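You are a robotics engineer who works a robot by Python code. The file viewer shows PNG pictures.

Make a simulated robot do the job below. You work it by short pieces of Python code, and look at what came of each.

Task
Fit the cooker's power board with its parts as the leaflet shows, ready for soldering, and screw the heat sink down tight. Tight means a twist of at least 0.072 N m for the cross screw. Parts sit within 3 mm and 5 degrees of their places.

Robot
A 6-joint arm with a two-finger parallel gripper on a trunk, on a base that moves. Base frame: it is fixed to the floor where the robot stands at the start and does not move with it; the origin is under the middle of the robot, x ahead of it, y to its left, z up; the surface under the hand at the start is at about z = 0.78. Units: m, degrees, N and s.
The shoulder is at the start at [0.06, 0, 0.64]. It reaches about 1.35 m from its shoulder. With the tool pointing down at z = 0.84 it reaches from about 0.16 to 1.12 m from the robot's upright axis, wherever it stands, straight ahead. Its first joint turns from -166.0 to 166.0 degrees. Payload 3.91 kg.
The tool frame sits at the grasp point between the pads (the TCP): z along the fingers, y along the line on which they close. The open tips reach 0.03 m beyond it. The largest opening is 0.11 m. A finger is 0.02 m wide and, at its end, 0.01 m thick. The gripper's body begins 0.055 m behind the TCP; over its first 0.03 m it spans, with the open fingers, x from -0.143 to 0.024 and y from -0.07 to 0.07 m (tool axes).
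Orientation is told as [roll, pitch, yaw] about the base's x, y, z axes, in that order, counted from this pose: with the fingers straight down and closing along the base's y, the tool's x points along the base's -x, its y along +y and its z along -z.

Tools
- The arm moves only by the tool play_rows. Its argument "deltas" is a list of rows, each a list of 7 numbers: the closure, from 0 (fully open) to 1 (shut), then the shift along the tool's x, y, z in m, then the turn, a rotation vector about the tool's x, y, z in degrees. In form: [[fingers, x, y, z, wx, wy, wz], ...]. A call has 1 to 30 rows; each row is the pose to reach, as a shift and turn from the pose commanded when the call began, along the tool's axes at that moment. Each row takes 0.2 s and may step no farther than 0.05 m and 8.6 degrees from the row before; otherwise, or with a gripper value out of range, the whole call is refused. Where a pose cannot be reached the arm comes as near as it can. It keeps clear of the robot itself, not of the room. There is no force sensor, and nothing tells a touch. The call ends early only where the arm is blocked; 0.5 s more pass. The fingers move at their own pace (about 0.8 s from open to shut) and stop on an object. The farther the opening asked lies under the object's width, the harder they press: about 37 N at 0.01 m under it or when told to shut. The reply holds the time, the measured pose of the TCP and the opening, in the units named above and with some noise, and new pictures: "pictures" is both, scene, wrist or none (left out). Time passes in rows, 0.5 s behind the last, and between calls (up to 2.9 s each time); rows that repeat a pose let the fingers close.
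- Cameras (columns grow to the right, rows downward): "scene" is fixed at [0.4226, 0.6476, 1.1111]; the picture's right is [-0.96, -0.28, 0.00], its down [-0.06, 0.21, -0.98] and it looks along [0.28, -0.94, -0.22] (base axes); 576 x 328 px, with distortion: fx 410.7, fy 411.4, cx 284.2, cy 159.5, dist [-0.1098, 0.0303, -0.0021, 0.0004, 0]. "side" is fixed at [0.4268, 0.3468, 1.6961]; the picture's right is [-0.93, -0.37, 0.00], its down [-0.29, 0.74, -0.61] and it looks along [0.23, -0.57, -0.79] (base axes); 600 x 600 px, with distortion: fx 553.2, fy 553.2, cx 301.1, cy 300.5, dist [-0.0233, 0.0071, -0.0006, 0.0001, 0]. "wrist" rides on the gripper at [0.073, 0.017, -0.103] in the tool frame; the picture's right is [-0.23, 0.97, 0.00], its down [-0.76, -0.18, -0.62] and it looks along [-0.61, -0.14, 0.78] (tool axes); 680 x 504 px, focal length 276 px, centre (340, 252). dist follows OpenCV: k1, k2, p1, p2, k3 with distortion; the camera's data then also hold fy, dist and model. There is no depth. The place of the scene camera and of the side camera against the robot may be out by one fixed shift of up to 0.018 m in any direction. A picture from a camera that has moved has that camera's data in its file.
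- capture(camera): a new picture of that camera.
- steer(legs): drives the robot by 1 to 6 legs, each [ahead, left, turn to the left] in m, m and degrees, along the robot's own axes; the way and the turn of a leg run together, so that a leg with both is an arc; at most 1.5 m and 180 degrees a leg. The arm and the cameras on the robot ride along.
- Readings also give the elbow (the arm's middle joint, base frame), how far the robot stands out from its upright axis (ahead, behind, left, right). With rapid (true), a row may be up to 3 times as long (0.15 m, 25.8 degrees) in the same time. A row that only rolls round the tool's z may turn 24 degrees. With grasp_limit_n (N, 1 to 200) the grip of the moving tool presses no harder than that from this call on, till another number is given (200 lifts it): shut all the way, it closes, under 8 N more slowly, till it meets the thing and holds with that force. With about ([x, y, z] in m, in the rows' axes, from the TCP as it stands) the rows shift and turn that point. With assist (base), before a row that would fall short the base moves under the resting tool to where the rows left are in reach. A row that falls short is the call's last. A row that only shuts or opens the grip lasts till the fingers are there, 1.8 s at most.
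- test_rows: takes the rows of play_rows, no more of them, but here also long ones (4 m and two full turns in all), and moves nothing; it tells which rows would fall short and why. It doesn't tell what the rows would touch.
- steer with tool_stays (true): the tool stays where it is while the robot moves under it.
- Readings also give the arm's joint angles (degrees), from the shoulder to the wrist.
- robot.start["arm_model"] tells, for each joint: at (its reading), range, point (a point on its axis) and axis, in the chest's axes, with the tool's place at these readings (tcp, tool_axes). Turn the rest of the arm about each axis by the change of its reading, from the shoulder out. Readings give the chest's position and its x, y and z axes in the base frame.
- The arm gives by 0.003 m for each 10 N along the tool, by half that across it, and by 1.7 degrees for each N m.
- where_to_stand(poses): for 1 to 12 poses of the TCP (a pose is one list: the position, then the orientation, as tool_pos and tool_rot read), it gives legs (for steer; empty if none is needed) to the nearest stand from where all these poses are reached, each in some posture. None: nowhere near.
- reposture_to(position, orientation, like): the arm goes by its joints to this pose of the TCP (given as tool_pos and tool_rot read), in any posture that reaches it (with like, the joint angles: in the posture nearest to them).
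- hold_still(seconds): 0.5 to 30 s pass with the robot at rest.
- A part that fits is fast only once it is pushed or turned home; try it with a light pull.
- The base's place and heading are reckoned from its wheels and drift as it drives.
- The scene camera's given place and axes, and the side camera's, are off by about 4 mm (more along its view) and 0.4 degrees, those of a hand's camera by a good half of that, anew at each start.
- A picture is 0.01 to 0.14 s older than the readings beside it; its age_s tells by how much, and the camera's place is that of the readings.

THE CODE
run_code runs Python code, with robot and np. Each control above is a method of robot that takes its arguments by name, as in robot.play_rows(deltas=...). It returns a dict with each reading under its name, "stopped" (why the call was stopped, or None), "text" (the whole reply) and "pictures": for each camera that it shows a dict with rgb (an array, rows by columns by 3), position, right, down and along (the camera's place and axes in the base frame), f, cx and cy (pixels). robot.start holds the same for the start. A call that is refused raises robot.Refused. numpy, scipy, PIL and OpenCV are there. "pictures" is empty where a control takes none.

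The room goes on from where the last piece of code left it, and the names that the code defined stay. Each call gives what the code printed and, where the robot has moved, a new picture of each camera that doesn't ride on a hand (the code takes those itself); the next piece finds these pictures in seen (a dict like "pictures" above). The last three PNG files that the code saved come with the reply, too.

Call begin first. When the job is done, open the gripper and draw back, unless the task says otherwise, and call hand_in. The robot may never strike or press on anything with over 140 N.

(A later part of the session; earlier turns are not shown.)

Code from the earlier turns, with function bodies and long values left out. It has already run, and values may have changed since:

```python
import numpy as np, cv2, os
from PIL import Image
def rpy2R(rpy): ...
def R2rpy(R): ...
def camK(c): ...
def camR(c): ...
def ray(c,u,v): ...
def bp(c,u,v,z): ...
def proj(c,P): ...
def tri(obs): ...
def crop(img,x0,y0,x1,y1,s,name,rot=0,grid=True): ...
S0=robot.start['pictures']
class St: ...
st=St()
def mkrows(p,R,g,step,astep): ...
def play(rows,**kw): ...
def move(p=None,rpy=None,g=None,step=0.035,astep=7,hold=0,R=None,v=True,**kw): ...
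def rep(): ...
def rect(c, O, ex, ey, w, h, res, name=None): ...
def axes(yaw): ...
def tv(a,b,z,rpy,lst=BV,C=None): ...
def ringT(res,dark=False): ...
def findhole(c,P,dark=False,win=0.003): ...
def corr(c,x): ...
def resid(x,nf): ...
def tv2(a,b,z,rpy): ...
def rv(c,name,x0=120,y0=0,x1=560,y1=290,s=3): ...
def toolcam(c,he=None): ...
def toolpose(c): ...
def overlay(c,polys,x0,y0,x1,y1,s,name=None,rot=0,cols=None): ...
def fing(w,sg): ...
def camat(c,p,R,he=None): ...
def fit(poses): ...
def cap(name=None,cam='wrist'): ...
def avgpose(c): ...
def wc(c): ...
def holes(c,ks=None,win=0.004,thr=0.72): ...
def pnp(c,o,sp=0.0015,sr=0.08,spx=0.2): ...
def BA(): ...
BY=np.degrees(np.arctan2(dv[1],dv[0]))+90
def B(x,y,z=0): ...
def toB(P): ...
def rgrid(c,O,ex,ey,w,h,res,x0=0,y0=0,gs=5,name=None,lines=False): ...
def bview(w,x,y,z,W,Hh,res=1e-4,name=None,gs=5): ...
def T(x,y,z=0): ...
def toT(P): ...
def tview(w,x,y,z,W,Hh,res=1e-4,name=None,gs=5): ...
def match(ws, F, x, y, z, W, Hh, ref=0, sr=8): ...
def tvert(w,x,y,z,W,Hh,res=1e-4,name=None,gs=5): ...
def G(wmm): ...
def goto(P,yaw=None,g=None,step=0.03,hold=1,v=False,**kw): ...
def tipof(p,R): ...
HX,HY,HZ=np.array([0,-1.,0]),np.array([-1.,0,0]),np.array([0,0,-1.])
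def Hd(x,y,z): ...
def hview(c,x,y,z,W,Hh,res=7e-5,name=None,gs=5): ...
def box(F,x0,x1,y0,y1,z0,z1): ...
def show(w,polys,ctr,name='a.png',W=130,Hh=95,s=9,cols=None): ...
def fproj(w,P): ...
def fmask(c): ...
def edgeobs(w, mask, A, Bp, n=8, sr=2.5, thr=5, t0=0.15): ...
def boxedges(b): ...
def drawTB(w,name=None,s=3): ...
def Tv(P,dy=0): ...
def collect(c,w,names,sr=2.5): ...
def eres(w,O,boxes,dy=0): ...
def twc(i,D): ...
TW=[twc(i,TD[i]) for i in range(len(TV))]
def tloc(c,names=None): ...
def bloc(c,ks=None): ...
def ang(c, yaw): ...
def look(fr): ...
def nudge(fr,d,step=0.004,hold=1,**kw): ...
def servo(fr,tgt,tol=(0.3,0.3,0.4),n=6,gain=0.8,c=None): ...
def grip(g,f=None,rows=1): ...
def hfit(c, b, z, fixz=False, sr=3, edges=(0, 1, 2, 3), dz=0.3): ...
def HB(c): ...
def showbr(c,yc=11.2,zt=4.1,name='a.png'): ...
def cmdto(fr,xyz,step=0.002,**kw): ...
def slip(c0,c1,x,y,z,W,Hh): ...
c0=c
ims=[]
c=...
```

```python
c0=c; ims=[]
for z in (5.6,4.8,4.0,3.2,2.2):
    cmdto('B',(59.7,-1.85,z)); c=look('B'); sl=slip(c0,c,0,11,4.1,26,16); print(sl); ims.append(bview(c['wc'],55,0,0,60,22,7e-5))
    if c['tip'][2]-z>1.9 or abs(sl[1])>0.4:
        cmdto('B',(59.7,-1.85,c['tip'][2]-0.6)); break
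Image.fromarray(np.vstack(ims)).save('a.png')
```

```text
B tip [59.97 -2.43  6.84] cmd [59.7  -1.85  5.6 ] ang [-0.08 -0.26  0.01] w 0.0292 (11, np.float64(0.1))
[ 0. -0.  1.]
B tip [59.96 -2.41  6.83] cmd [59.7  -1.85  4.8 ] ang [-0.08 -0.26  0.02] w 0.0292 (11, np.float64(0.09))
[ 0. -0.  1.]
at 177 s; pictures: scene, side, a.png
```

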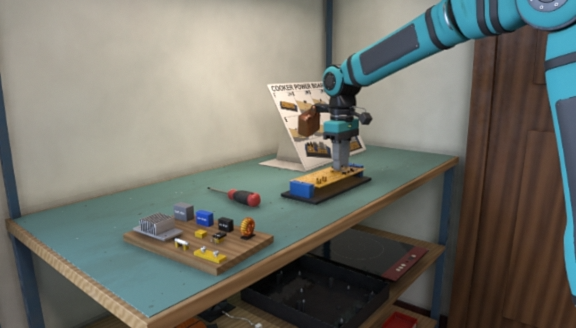

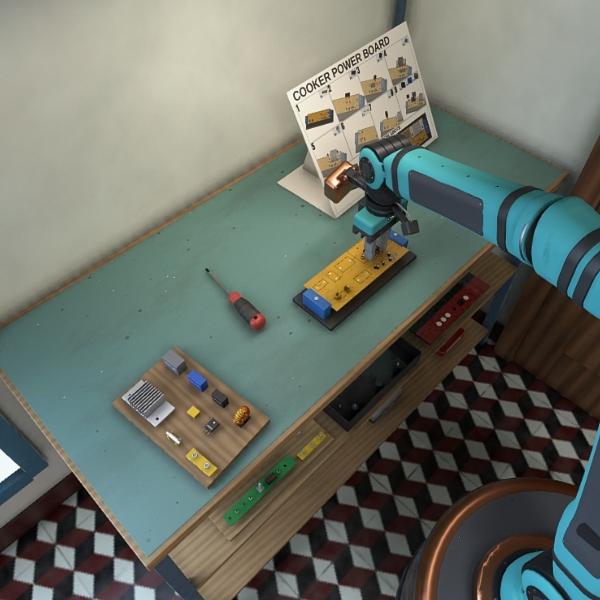

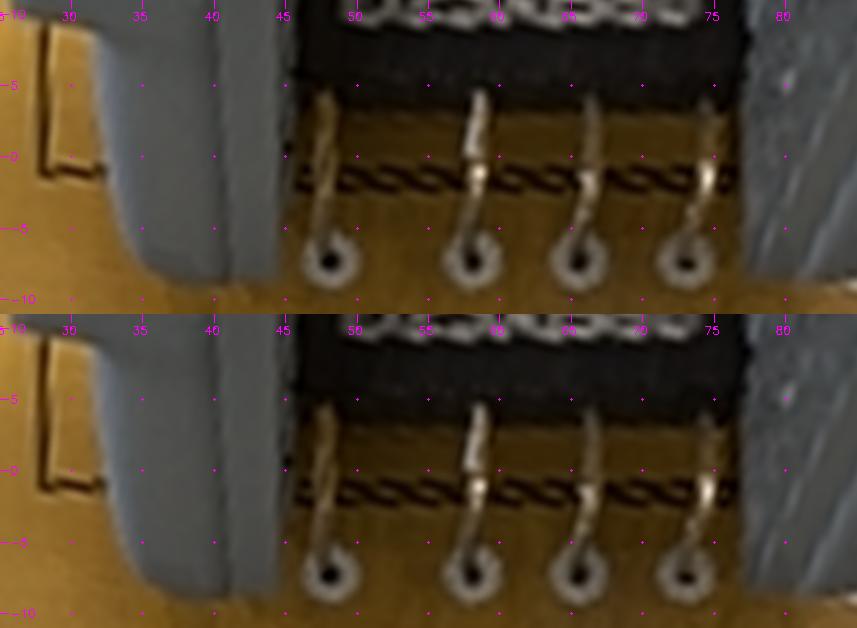

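```python
ims=[]
for z in (5.0,3.9,2.8):
    cmdto('B',(59.75,-2.0,z)); c=look('B'); sl=slip(c0,c,0,11,4.1,26,16); print(sl); ims.append(bview(c['wc'],55,0,0,60,22,5e-5))
    if c['tip'][2]-z>2.3 or abs(sl[1])>0.4:
        cmdto('B',(59.7,-1.85,c['tip'][2]-0.6)); break
Image.fromarray(np.vstack(ims)).save('a.png')
```

```text
B tip [61.19 -2.38  6.09] cmd [59.75 -2.    5.  ] ang [-0.01 -0.27  0.03] w 0.0292 (11, np.float64(0.11))
[ 0. -0.  1.]
B tip [61.23 -2.42  5.47] cmd [59.75 -2.    3.9 ] ang [ 0.05 -0.25  0.  ] w 0.0292 (11, np.float64(0.12))
[ 0. -0.  1.]
B tip [61.19 -2.41  5.22] cmd [59.75 -2.    2.8 ] ang [ 0.06 -0.21  0.05] w 0.0292 (11, np.float64(0.08))
[ 0. -0.  1.]
at 180 s; pictures: scene, side, a.png
```

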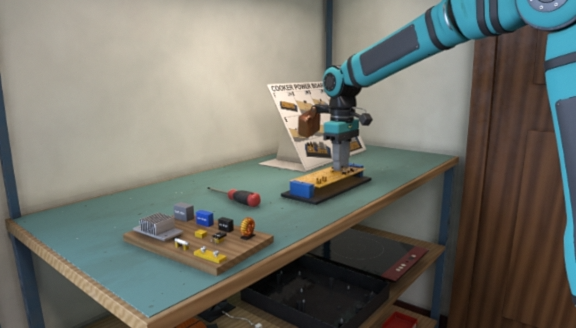

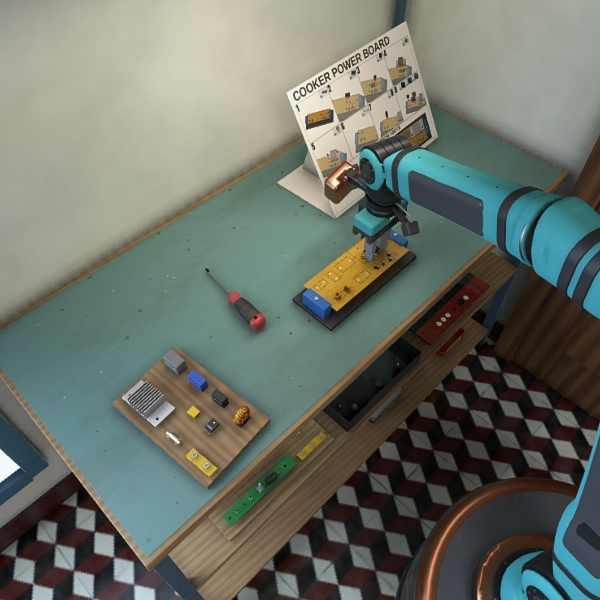

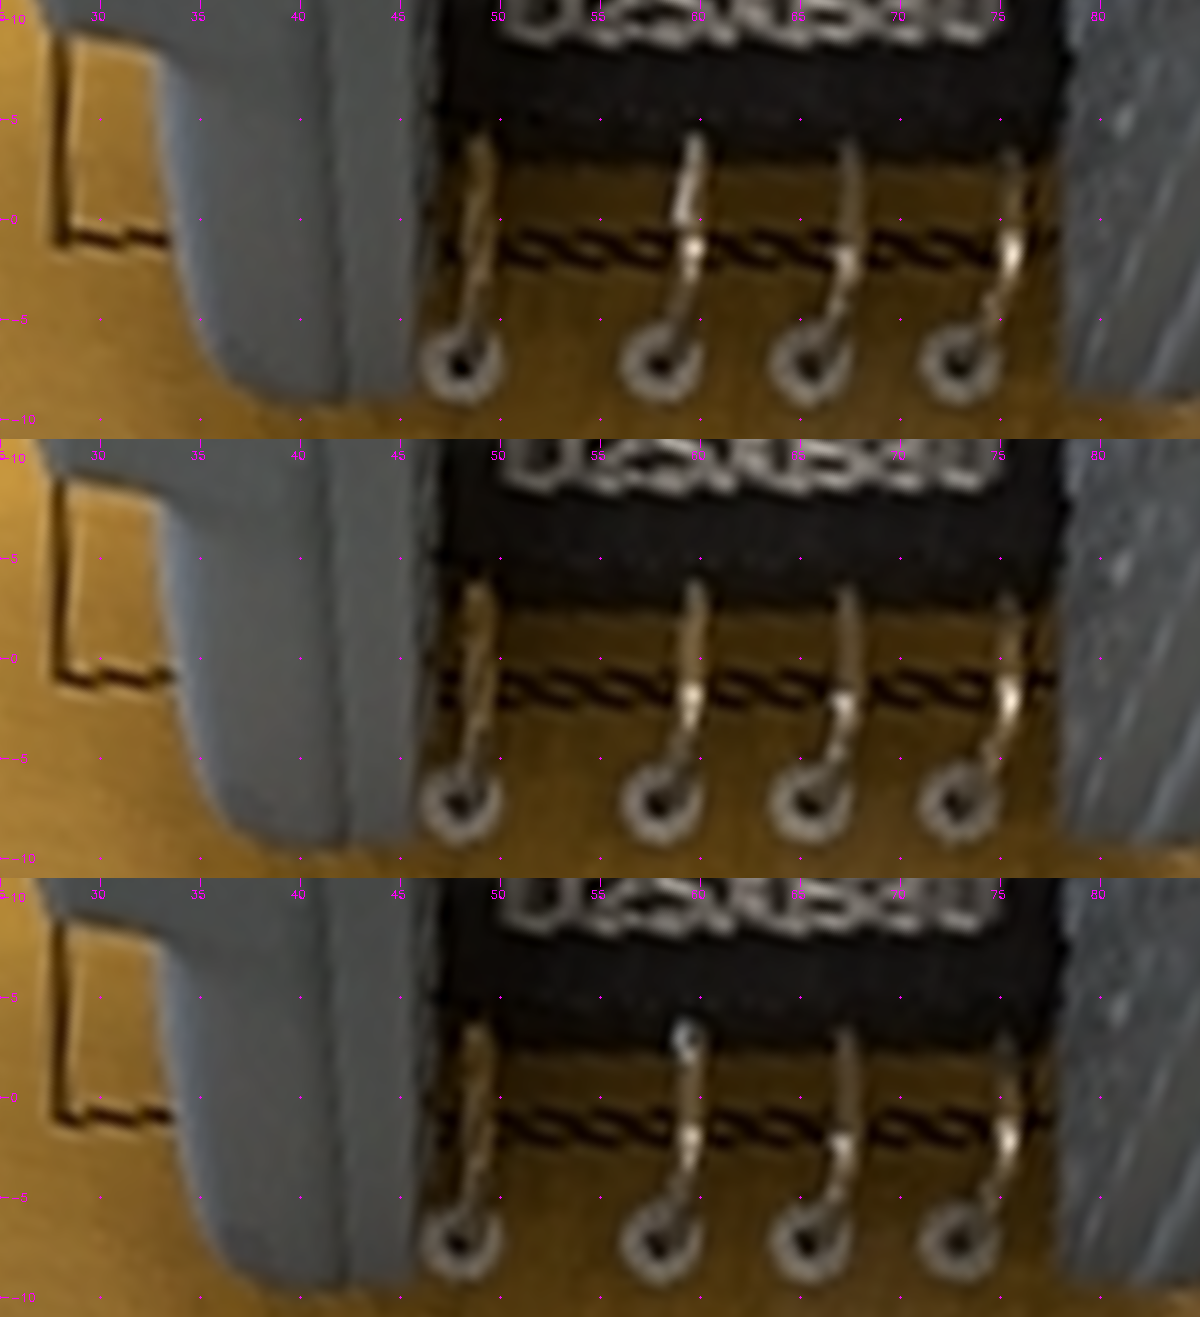

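```python
cmdto('B',(59.7,-1.85,12),step=0.003); cmdto('B',(59.7,-1.85,40),step=0.02)
goto(B(59.7,75,40),hold=2); c=cap(); cH=c
hview(c,0,5,4.1,44,46,4e-5,'a.png')
Image.fromarray(np.vstack([tvert(TW[i],4,-14.2,11,40,20,4e-5) for i in (4,5,6)])).save('b.png')
Image.fromarray(np.vstack([tview(TW[i],4,-13,6.3,40,14,4e-5) for i in (2,3,7)])).save('c.png')
```

```text
at 184 s; pictures: scene, side, a.png, b.png, c.png
```

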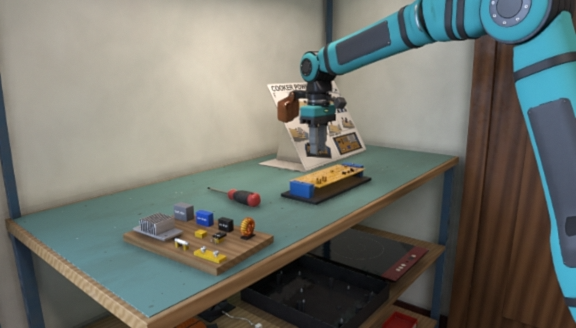

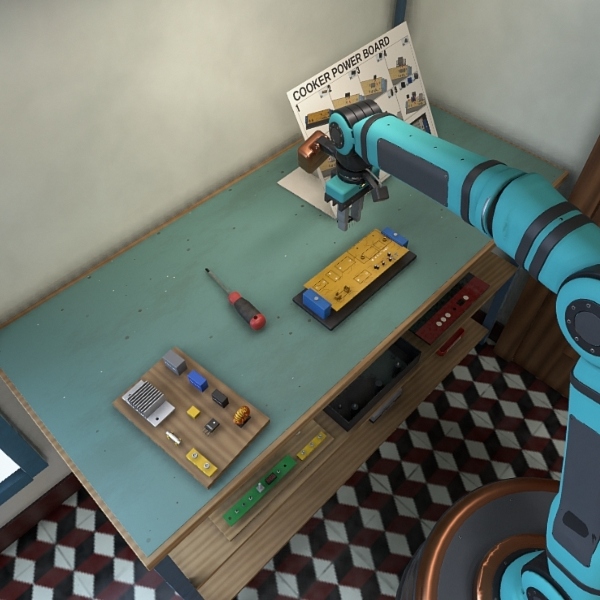

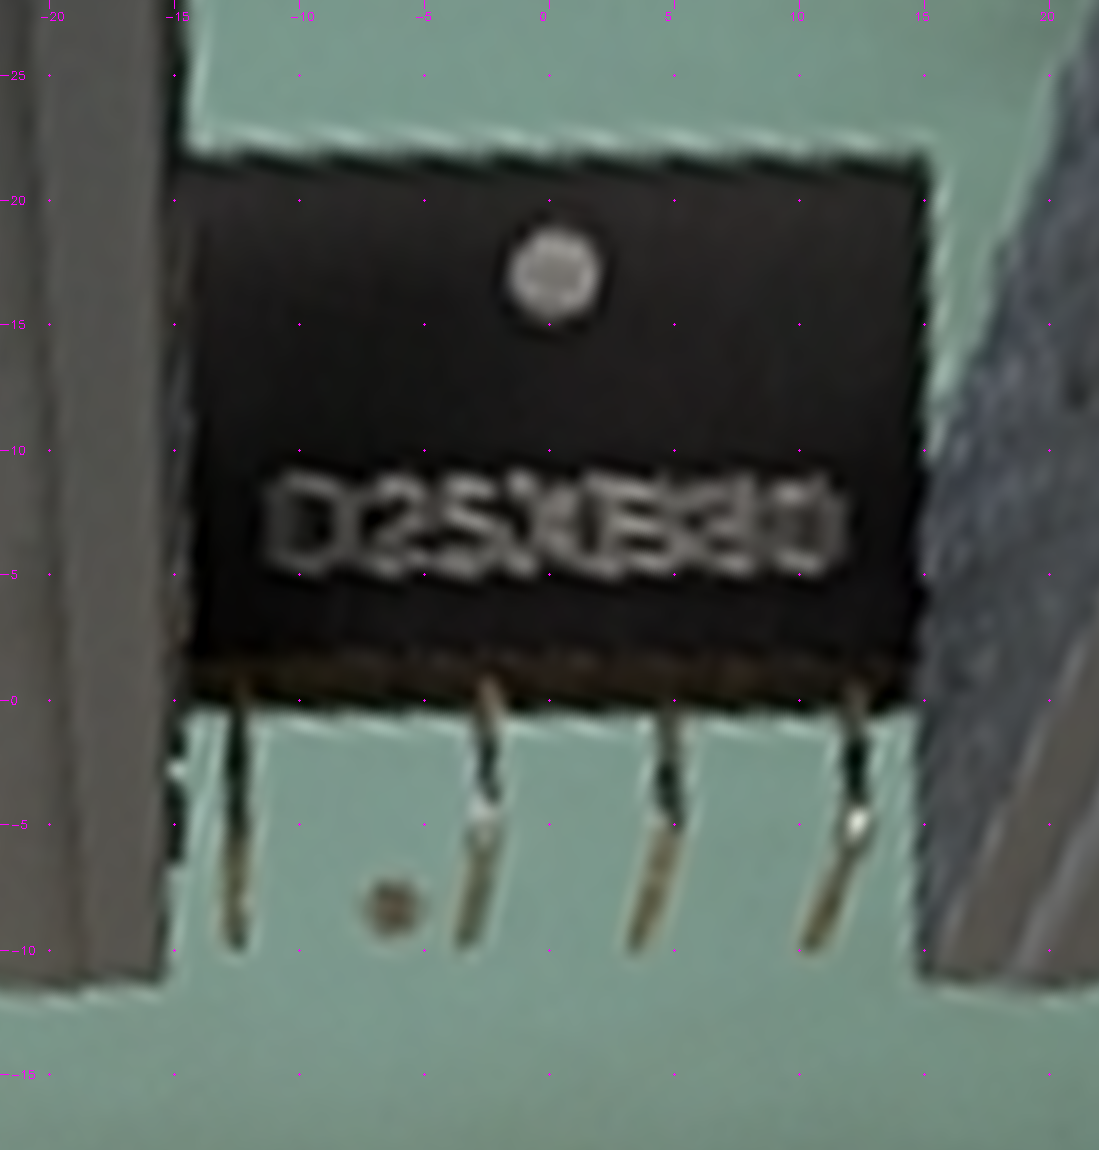

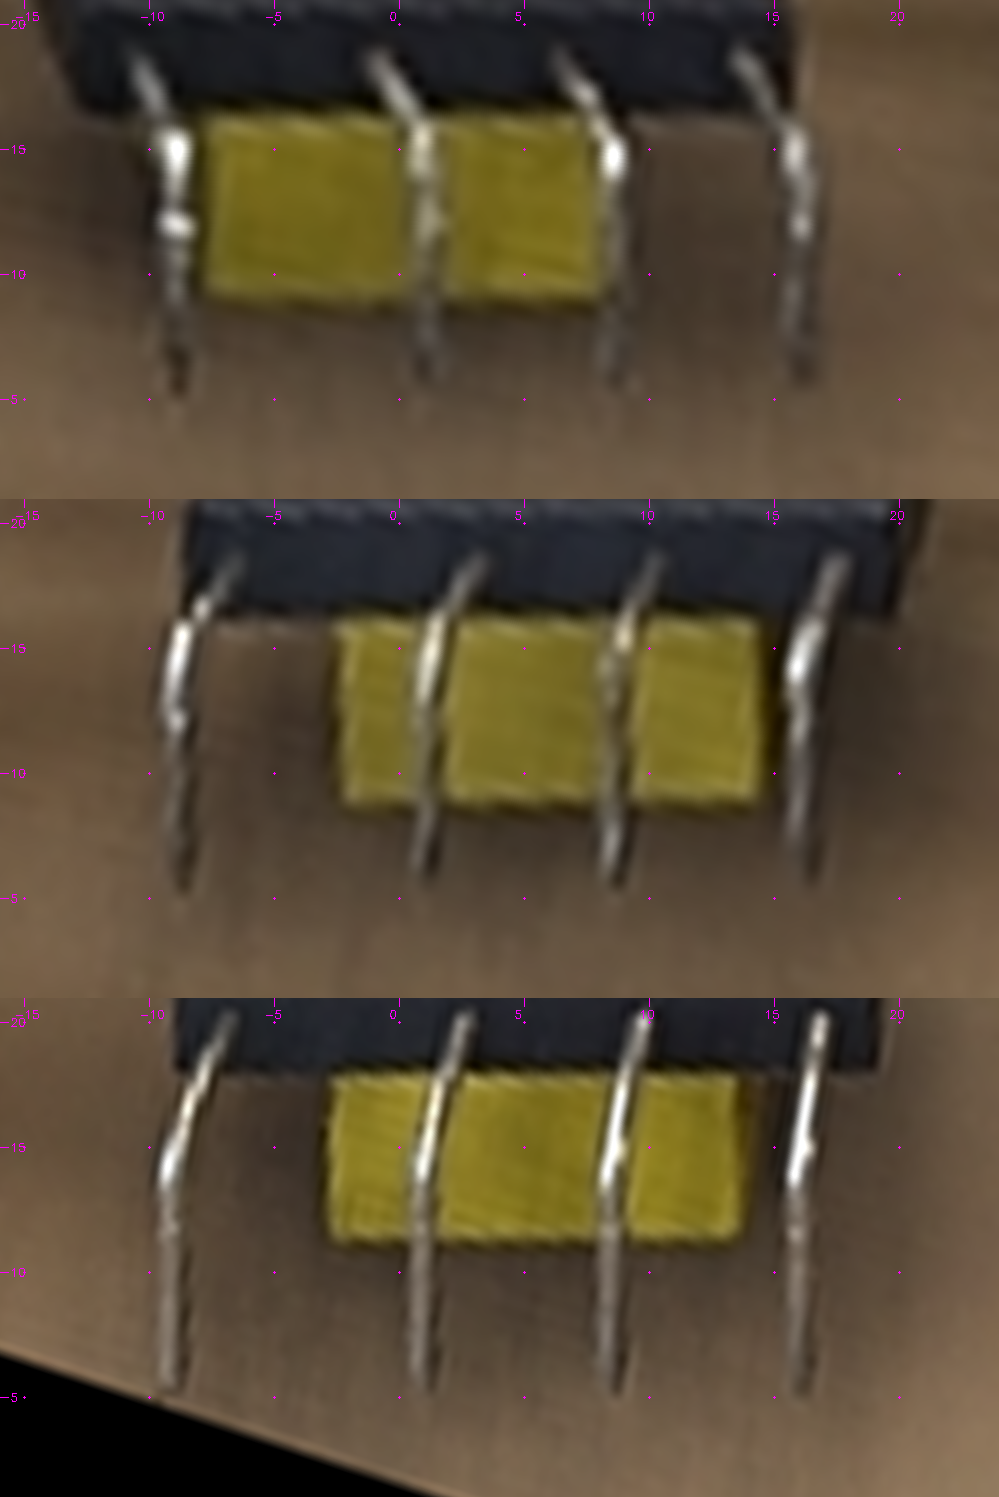

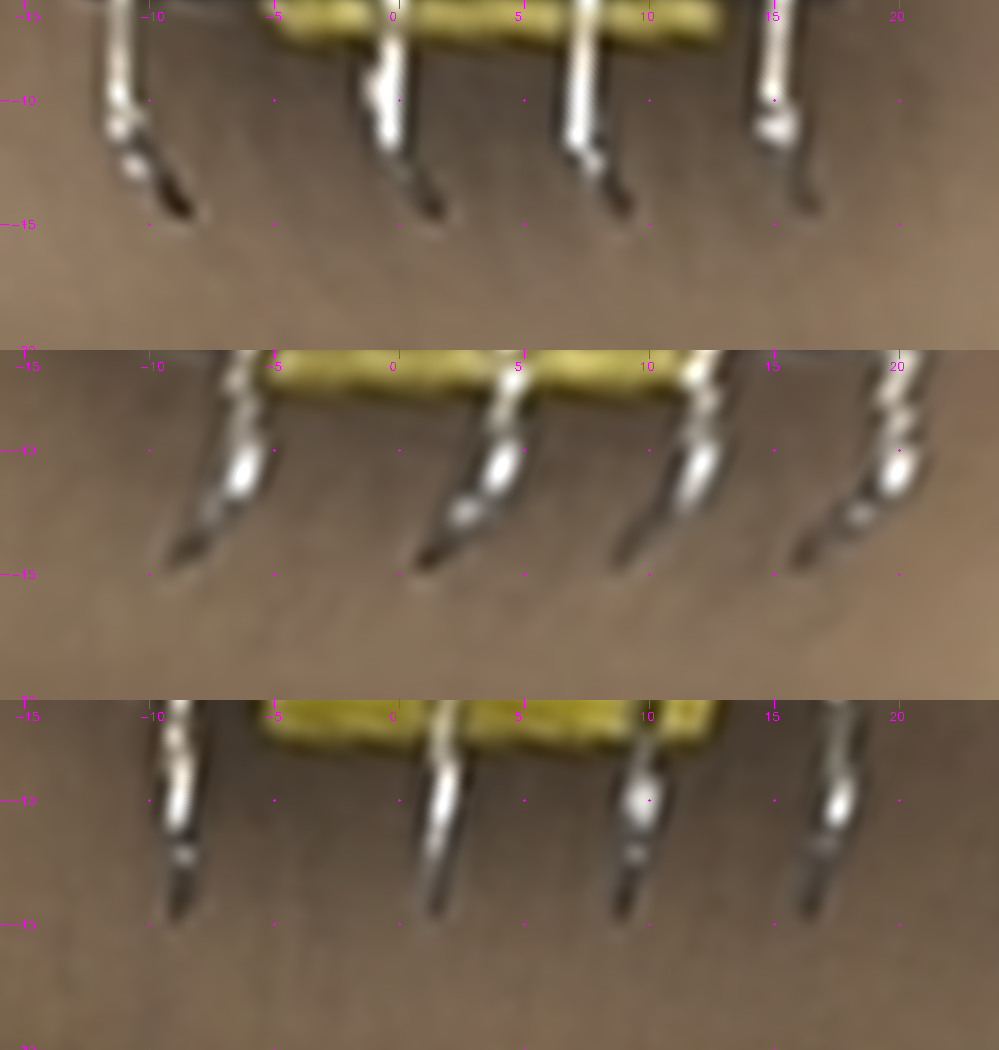

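```python
goto(B(60.0,-2.7,40)); cmdto('B',(60.0,-2.7,9),step=0.01); c=look('B')
c0=c; ims=[]
for z in (7.3,6.0,4.7,3.4,2.2,1.0):
    cmdto('B',(60.0,-2.7,z)); c=look('B'); sl=slip(c0,c,0,11,4.1,26,16); print(sl); ims.append(bview(c['wc'],55,0,0,60,22,8e-5))
    if c['tip'][2]-z>2.3 or abs(sl[1])>0.4:
        cmdto('B',(60,-2.7,c['tip'][2]-0.6)); break
Image.fromarray(np.vstack(ims)).save('a.png')
```

```text
B tip [59.61 -3.55  9.72] cmd [60.  -2.7  9. ] ang [ 0.03  0.03 -0.01] w 0.0292 (11, np.float64(0.08))
B tip [59.92 -3.85  8.26] cmd [60.  -2.7  7.3] ang [0.03 0.03 0.  ] w 0.0292 (11, np.float64(0.09))
[ 0. -0.  1.]
B tip [59.7 -3.3  6.9] cmd [60.  -2.7  6. ] ang [ 0.11  0.06 -0.04] w 0.0292 (11, np.float64(0.08))
[0.1  0.55 0.94]
at 190 s; pictures: scene, side, a.png
```

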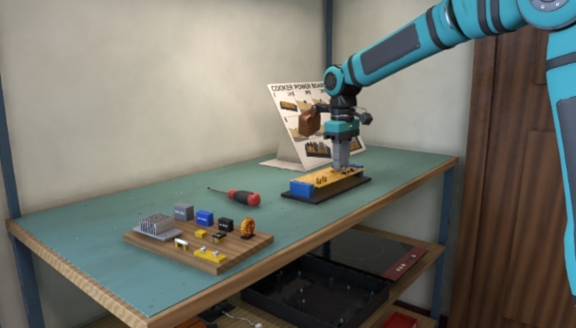

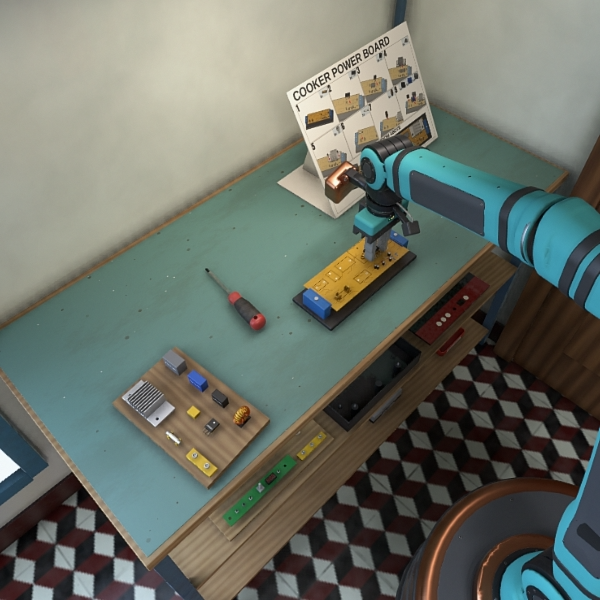

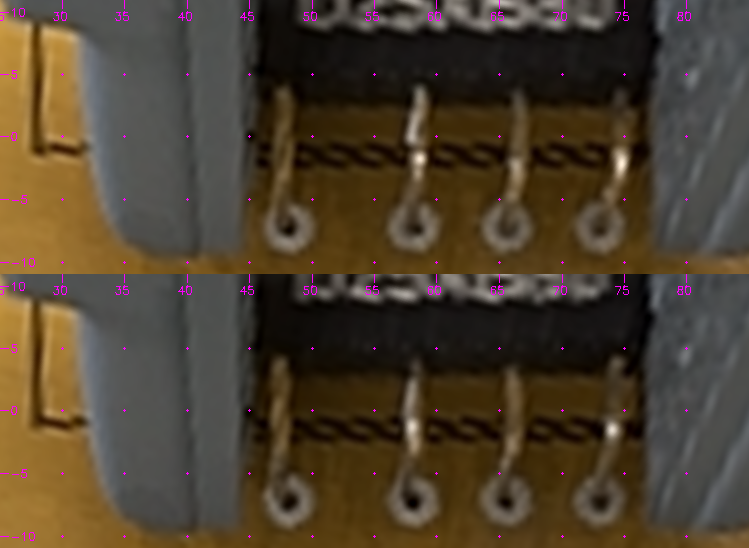

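```python
c2=look('B')
Image.fromarray(np.hstack([hview(x,0,5,4.1,36,46,6.5e-5) for x in (c0,c,c2)])).save('a.png')
print(slip(c0,c,0,17,4.1,7,7),slip(c0,c,0,7,4.1,26,6),slip(c0,c2,0,17,4.1,7,7),slip(c0,c2,0,7,4.1,26,6))
crop(cap(cam='scene'),290,130,380,200,10,'b.png');
```

```text
B tip [60.06 -3.25  7.32] cmd [60.  -2.7  6.3] ang [ 0.12  0.04 -0.  ] w 0.0292 (11, np.float64(0.08))
[0.05 0.8  0.99] [0.1  0.55 0.92] [0.05 0.8  0.99] [0.1  0.55 0.92]
at 191 s; pictures: scene, side, a.png, b.png
```

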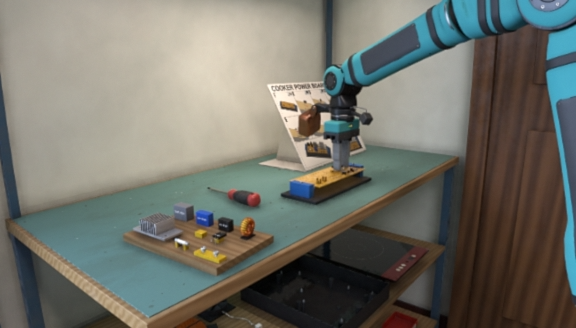

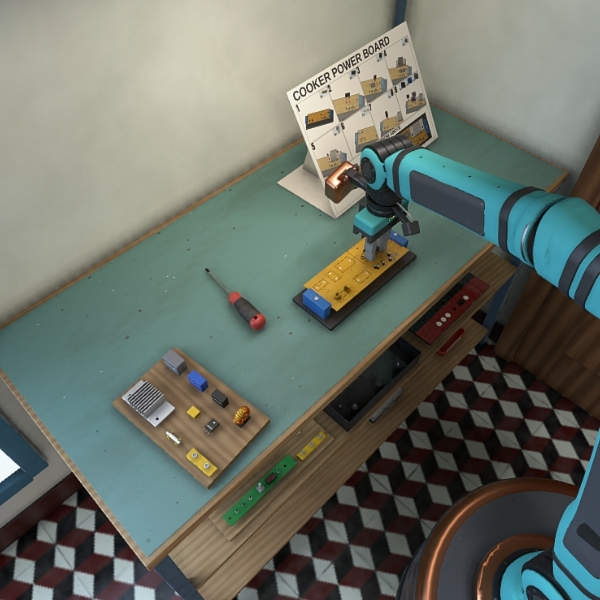

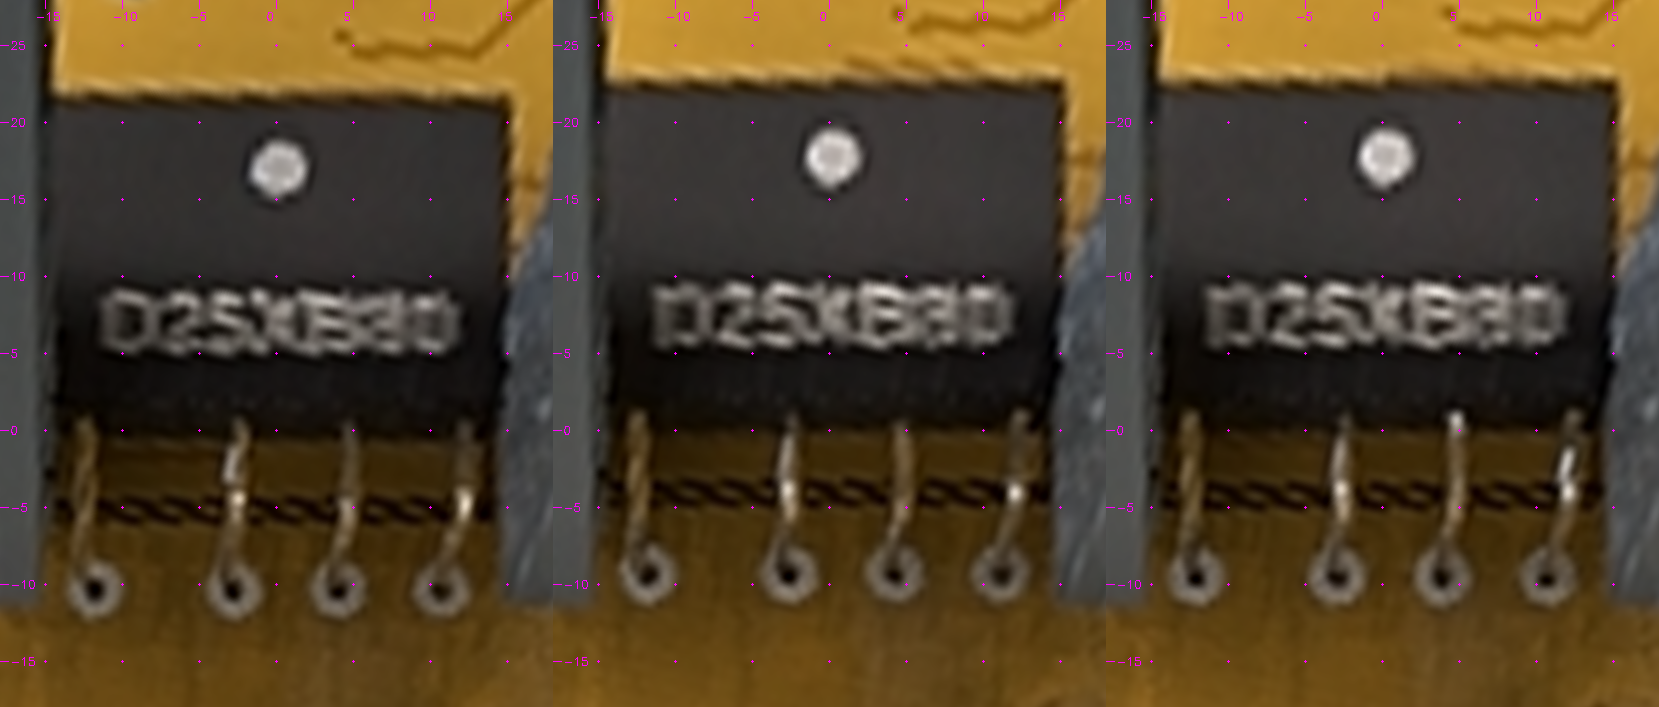

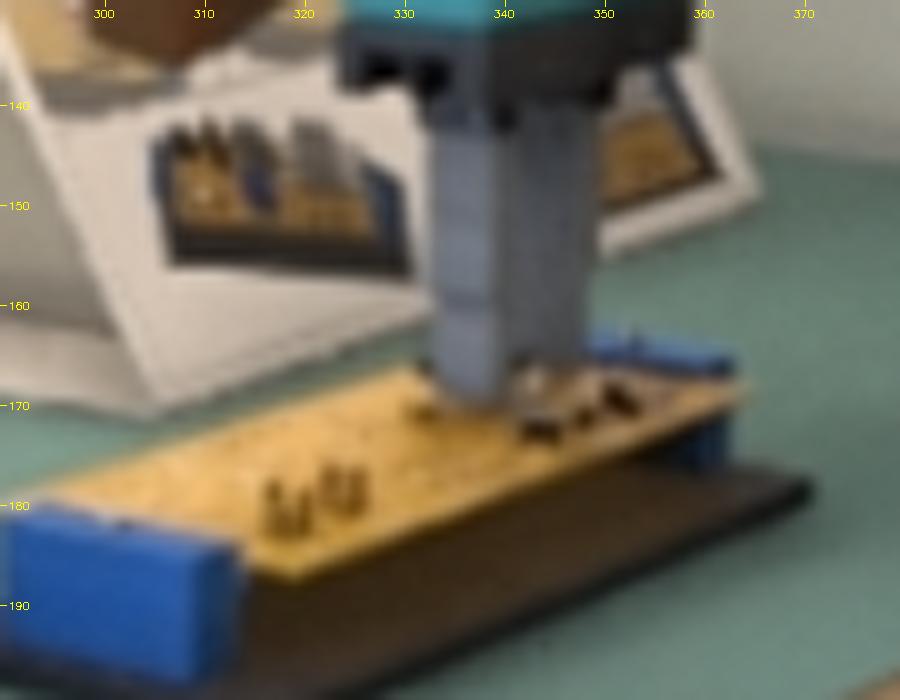

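```python
cmdto('B',(60,-2.7,12),step=0.003); cmdto('B',(60,-2.7,40),step=0.02)
goto(B(59.7,85,40),hold=2); c=cap(); cH2=c
Image.fromarray(np.hstack([hview(x,0,5,4.1,36,42,4.5e-5) for x in (cH,cH2)])).save('a.png')
print(toolcam(c)['position'])
```

```text
[ 0.0737  0.0148 -0.1048]
at 194 s; pictures: scene, side, a.png
```

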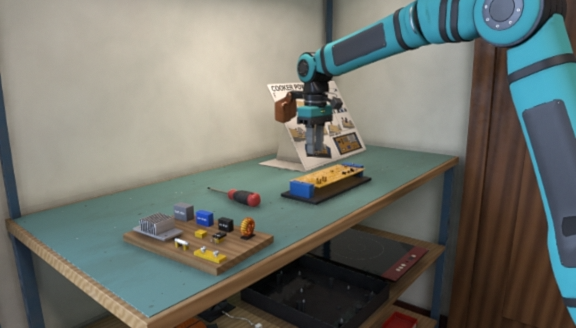

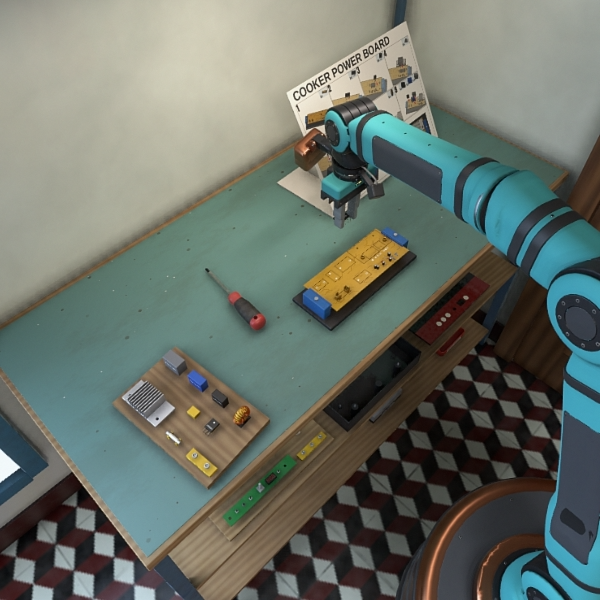

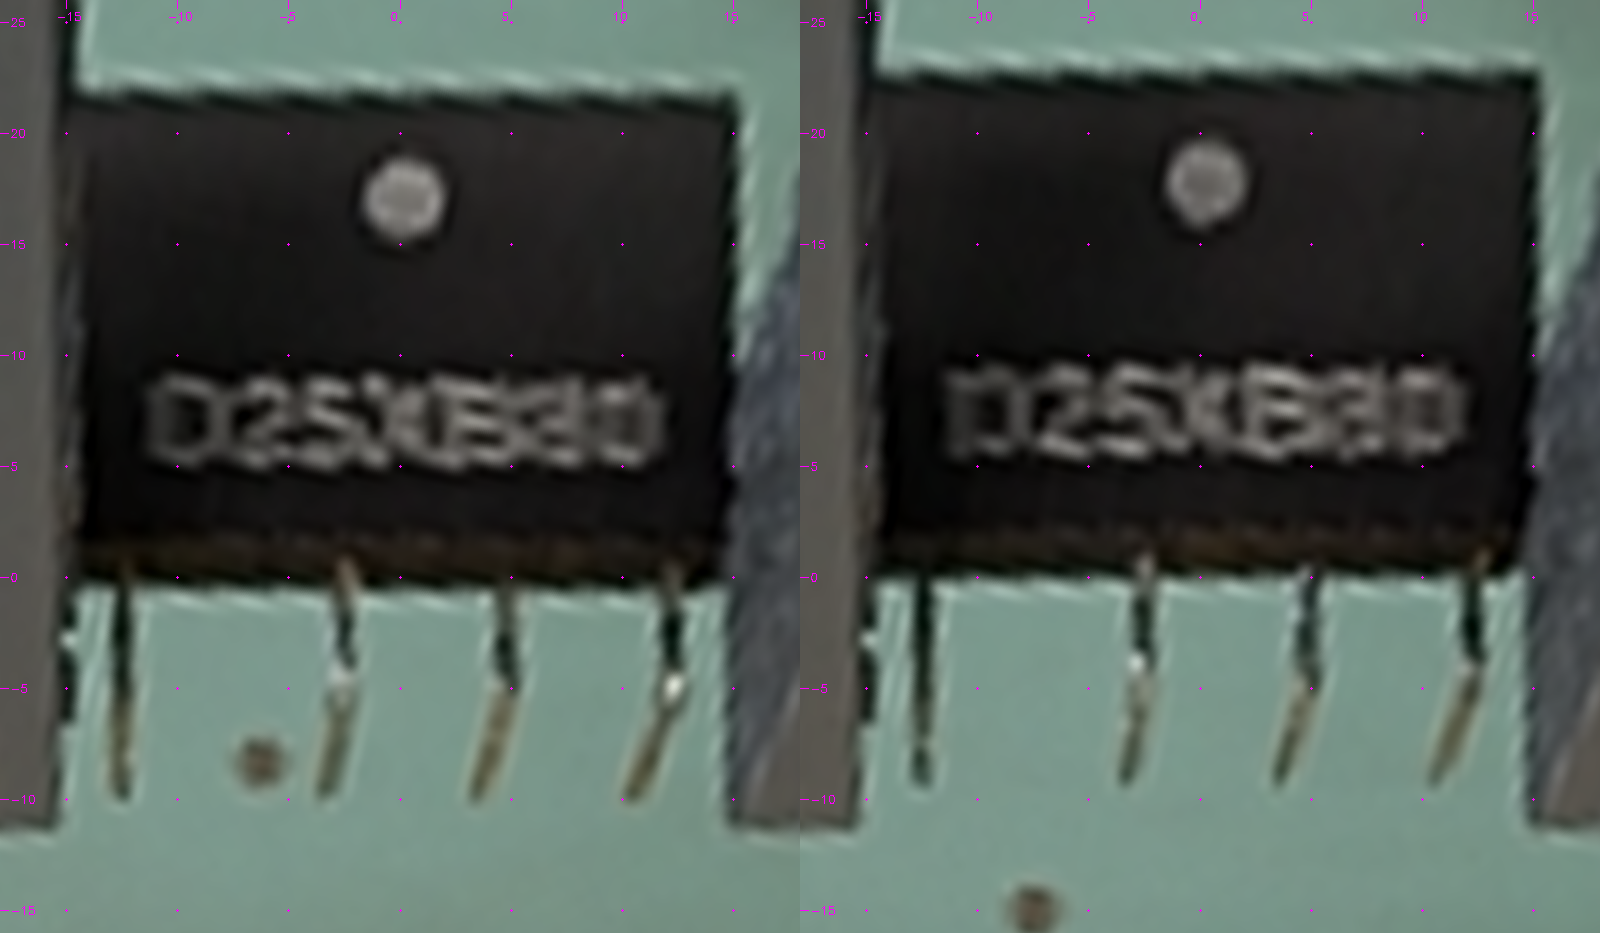

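```python
SCP=np.array(S0['scene']['position']); SD=np.array([0.283,-0.959,0]); SYAW=16.4
def toscene(d=0.15,dz=0.0,yaw=SYAW):
    goto(np.r_[tipof(st.p,st.R)[:2],1.0] if st.p[2]<1.0 else tipof(st.p,st.R))
    goto([0.58,0.15,1.08],yaw,step=0.04); goto(SCP+SD*(d+0.1)+[0,0,dz],yaw,step=0.04); goto(SCP+SD*d+[0,0,dz],yaw,step=0.02,hold=2)
goto(B(59.7,20,60)); goto(B(0,0,150))
toscene(0.17)
s1=cap(cam='scene'); crop(s1,180,0,400,150,6,'a.png'); rep()
```

```text
t 206.0 pos [0.4697, 0.4845, 1.139] rot [-0.2, 0.1, 16.4] w 0.0292 err mm [-1.  -0.1 -2.1] deg [-0.22  0.04  0.  ] j [-49.9, 4.8, 0.0, 77.3, -0.2, 97.9, 33.5]
at 206 s; pictures: scene, side, a.png
```

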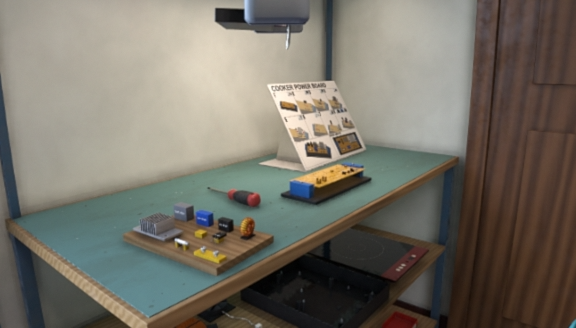

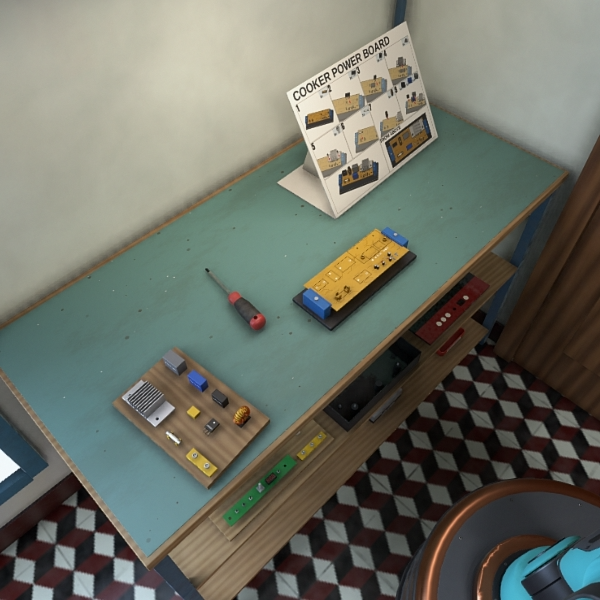

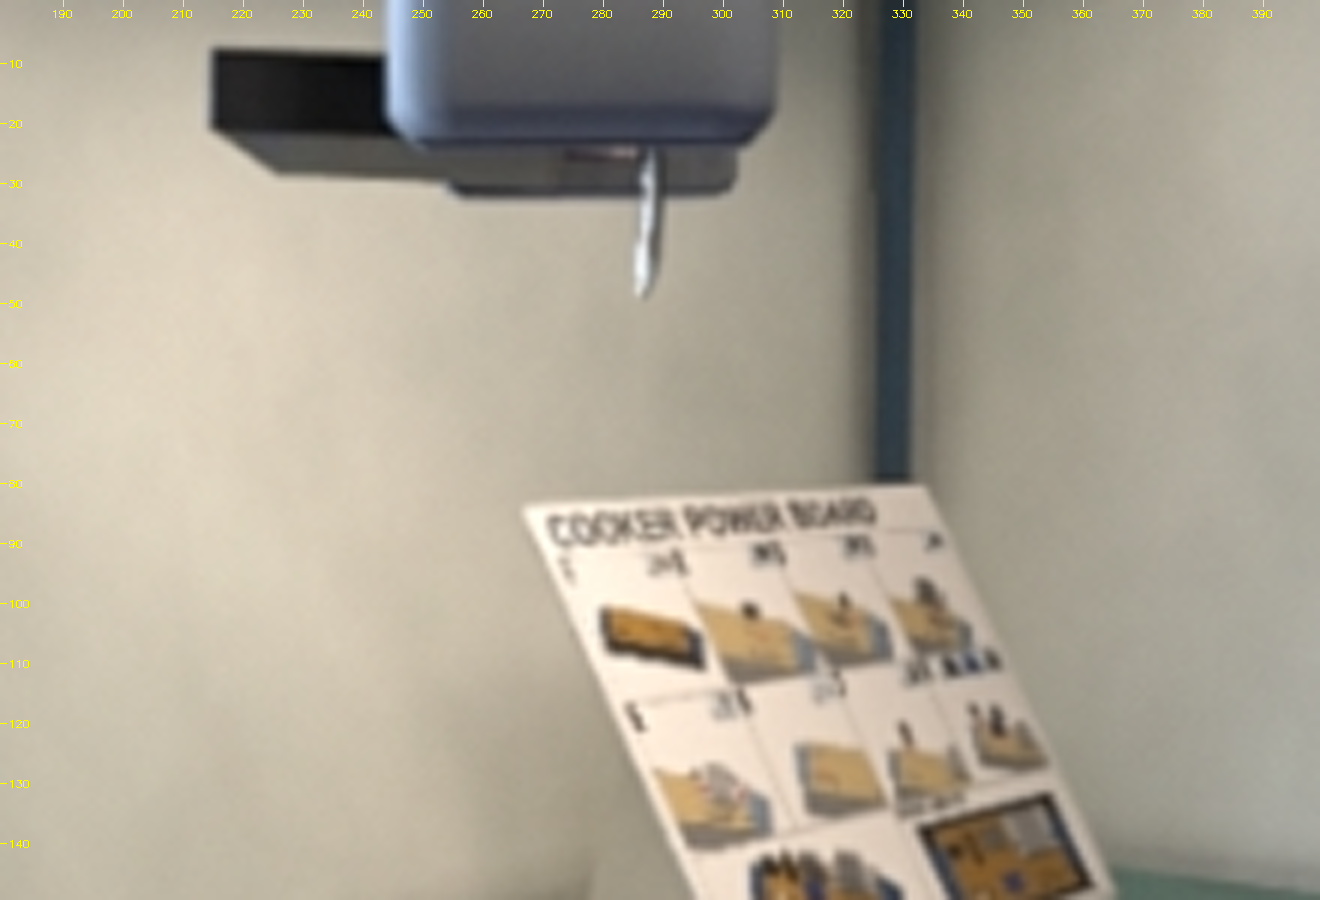

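```python
def fromscene():
    goto(SCP+SD*0.3,step=0.03); goto([0.58,0.15,1.08],step=0.04)
fromscene(); goto(B(60,-2.7,120),BY,step=0.04); goto(B(60,-2.7,25),step=0.02); cmdto('B',(60.0,-2.7,9),step=0.005)
offs=[]
for z in (9,8.4,7.8):
    cmdto('B',(60.0,-2.7,z)); c=look('B'); offs.append(c['tip']-[60,-2.7,z])
off=np.mean(offs,0); print(off)
def insert(fr,tx,ty,zs,off,patch=None,c0=None,lim=1.5,view=None,slim=1.2):
    ims=[]; c=None
    for z in zs:
        cmdto(fr,np.array([tx,ty,z])-off); c=look(fr)
        sl=slip(c0,c,*patch) if patch else [0,0,0]
        if patch: print('   slip',sl)
        if view: ims.append(bview(c['wc'],*view))
        if c['tip'][2]-z>lim or abs(sl[1])>slim:
            print('blocked'); cmdto(fr,np.array([tx,ty,c['tip'][2]-0.3])-off); break
    if ims: Image.fromarray(np.vstack(ims[-5:])).save('a.png')
    return c
c0=c
c=insert('B',60.4,-3.5,(7.6,6.5,5.4,4.2,3,1.8,0.6),off,(0,11,4.1,26,16),c0,view=(55,0,0,60,22,8e-5))
```

```text
B tip [60.51 -3.08 10.31] cmd [60.  -2.7  9. ] ang [ 0.08 -0.15  0.02] w 0.0292 (11, np.float64(0.09))
B tip [60.17 -2.61  9.76] cmd [60.  -2.7  8.4] ang [ 0.08 -0.14  0.03] w 0.0292 (11, np.float64(0.08))
B tip [60.45 -2.93  9.24] cmd [60.  -2.7  7.8] ang [ 0.06 -0.15  0.02] w 0.0292 (11, np.float64(0.09))
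[ 0.3746 -0.1739  1.3711]
B tip [60.78 -3.34  7.55] cmd [60.03 -3.33  6.23] ang [ 0.04 -0.17  0.01] w 0.0292 (11, np.float64(0.1))
   slip [ 0. -0.  1.]
B tip [61.05 -3.4   6.41] cmd [60.03 -3.33  5.13] ang [ 0.11 -0.15 -0.01] w 0.0292 (10, np.float64(0.08))
   slip [ 0. -0.  1.]
B tip [60.32 -3.34  5.5 ] cmd [60.03 -3.33  4.03] ang [ 0.12 -0.12 -0.02] w 0.0292 (11, np.float64(0.08))
   slip [ 0. -0.  1.]
B tip [60.38 -3.41  5.1 ] cmd [60.03 -3.33  2.83] ang [ 0.28 -0.24 -0.05] w 0.0292 (11, np.float64(0.08))
   slip [ 0. -0.  1.]
B tip [60.48 -3.34  4.09] cmd [60.03 -3.33  1.63] ang [ 0.12 -0.13 -0.06] w 0.0292 (11, np.float64(0.09))
   slip [ 0. -0.  1.]
B tip [60.39 -3.34  3.5 ] cmd [60.03 -3.33  0.43] ang [ 0.23 -0.25 -0.03] w 0.0292 (11, np.float64(0.12))
   slip [ 0. -0.  1.]
blocked
at 226 s; pictures: scene, side, a.png
```

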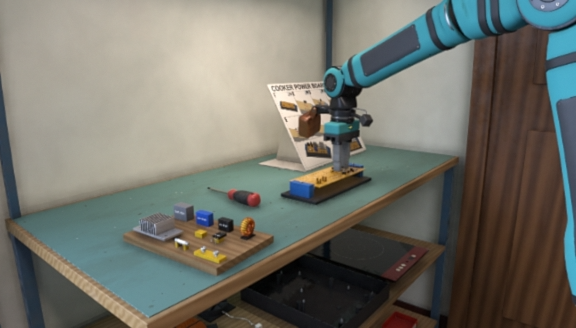

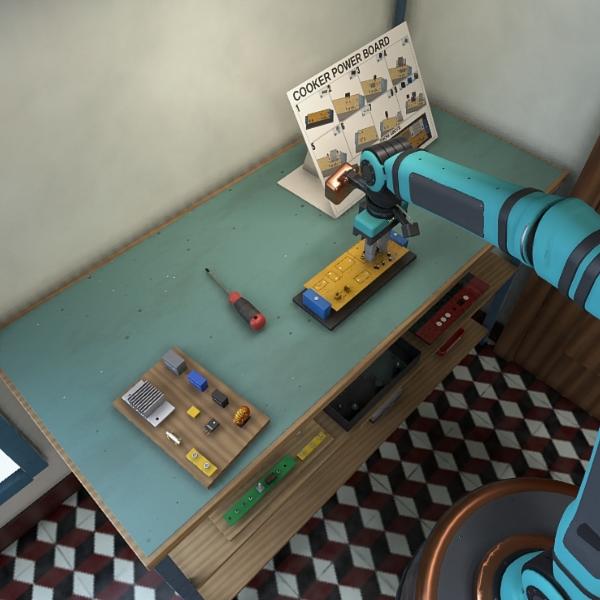

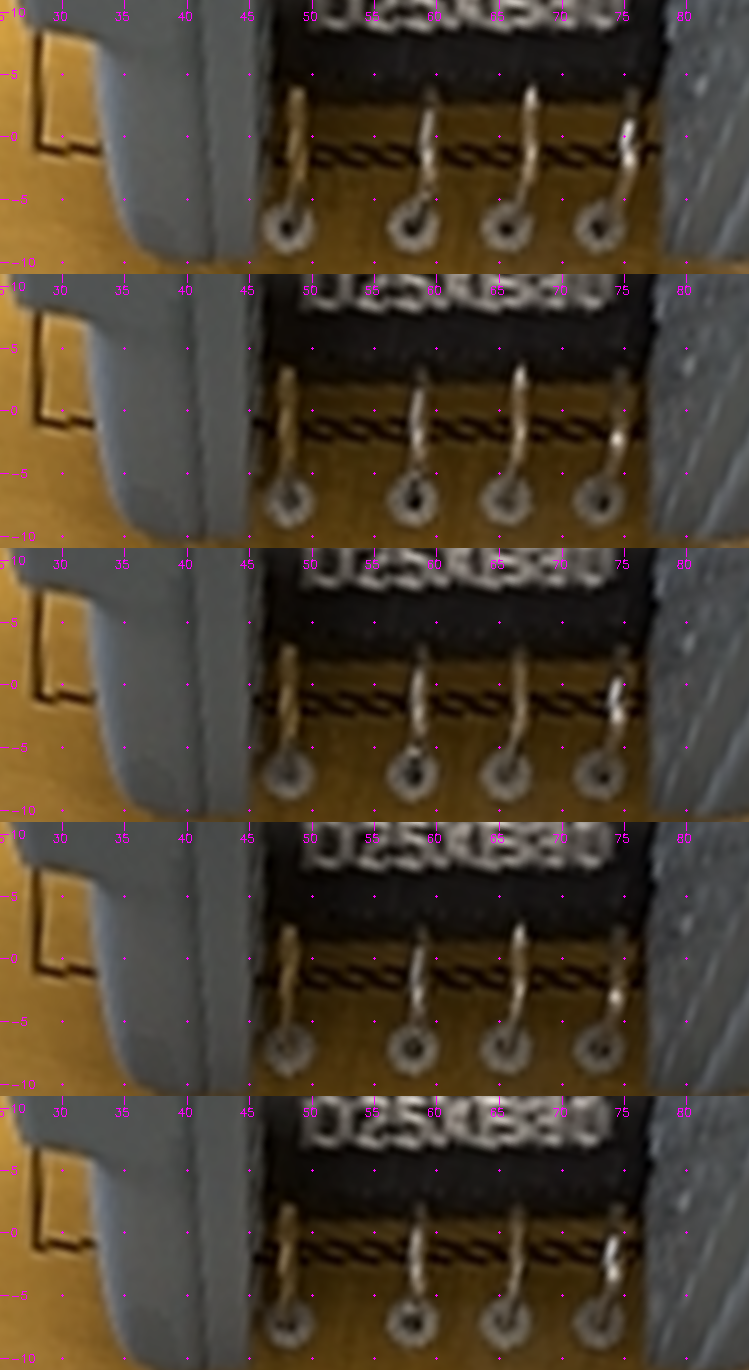

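```python
c=insert('B',60.4,-3.4,(1.2,0.0,-1.0,-2.0,-3.0),off,(0,11,4.1,26,16),c0,lim=3.0,view=(55,0,0,60,22,8e-5))
```

```text
B tip [60.38 -3.34  3.43] cmd [60.03 -3.23 -0.17] ang [ 0.26 -0.28 -0.01] w 0.0292 (11, np.float64(0.07))
   slip [ 0. -0.  1.]
B tip [60.21 -3.07  0.99] cmd [60.03 -3.23 -1.37] ang [ 0.29 -0.25 -0.  ] w 0.0292 (11, np.float64(0.11))
   slip [0.   0.3  0.91]
B tip [60.28 -2.97  0.36] cmd [60.03 -3.23 -2.37] ang [ 0.37 -0.11  0.02] w 0.0292 (11, np.float64(0.09))
   slip [0.   0.3  0.91]
B tip [60.2  -3.01 -0.13] cmd [60.03 -3.23 -3.37] ang [ 0.27 -0.24 -0.01] w 0.0292 (11, np.float64(0.1))
   slip [0.   0.35 0.91]
B tip [60.21 -2.98 -0.24] cmd [60.03 -3.23 -4.37] ang [ 0.3  -0.09 -0.01] w 0.0292 (11, np.float64(0.09))
   slip [0.   0.35 0.91]
at 232 s; pictures: scene, side, a.png
```

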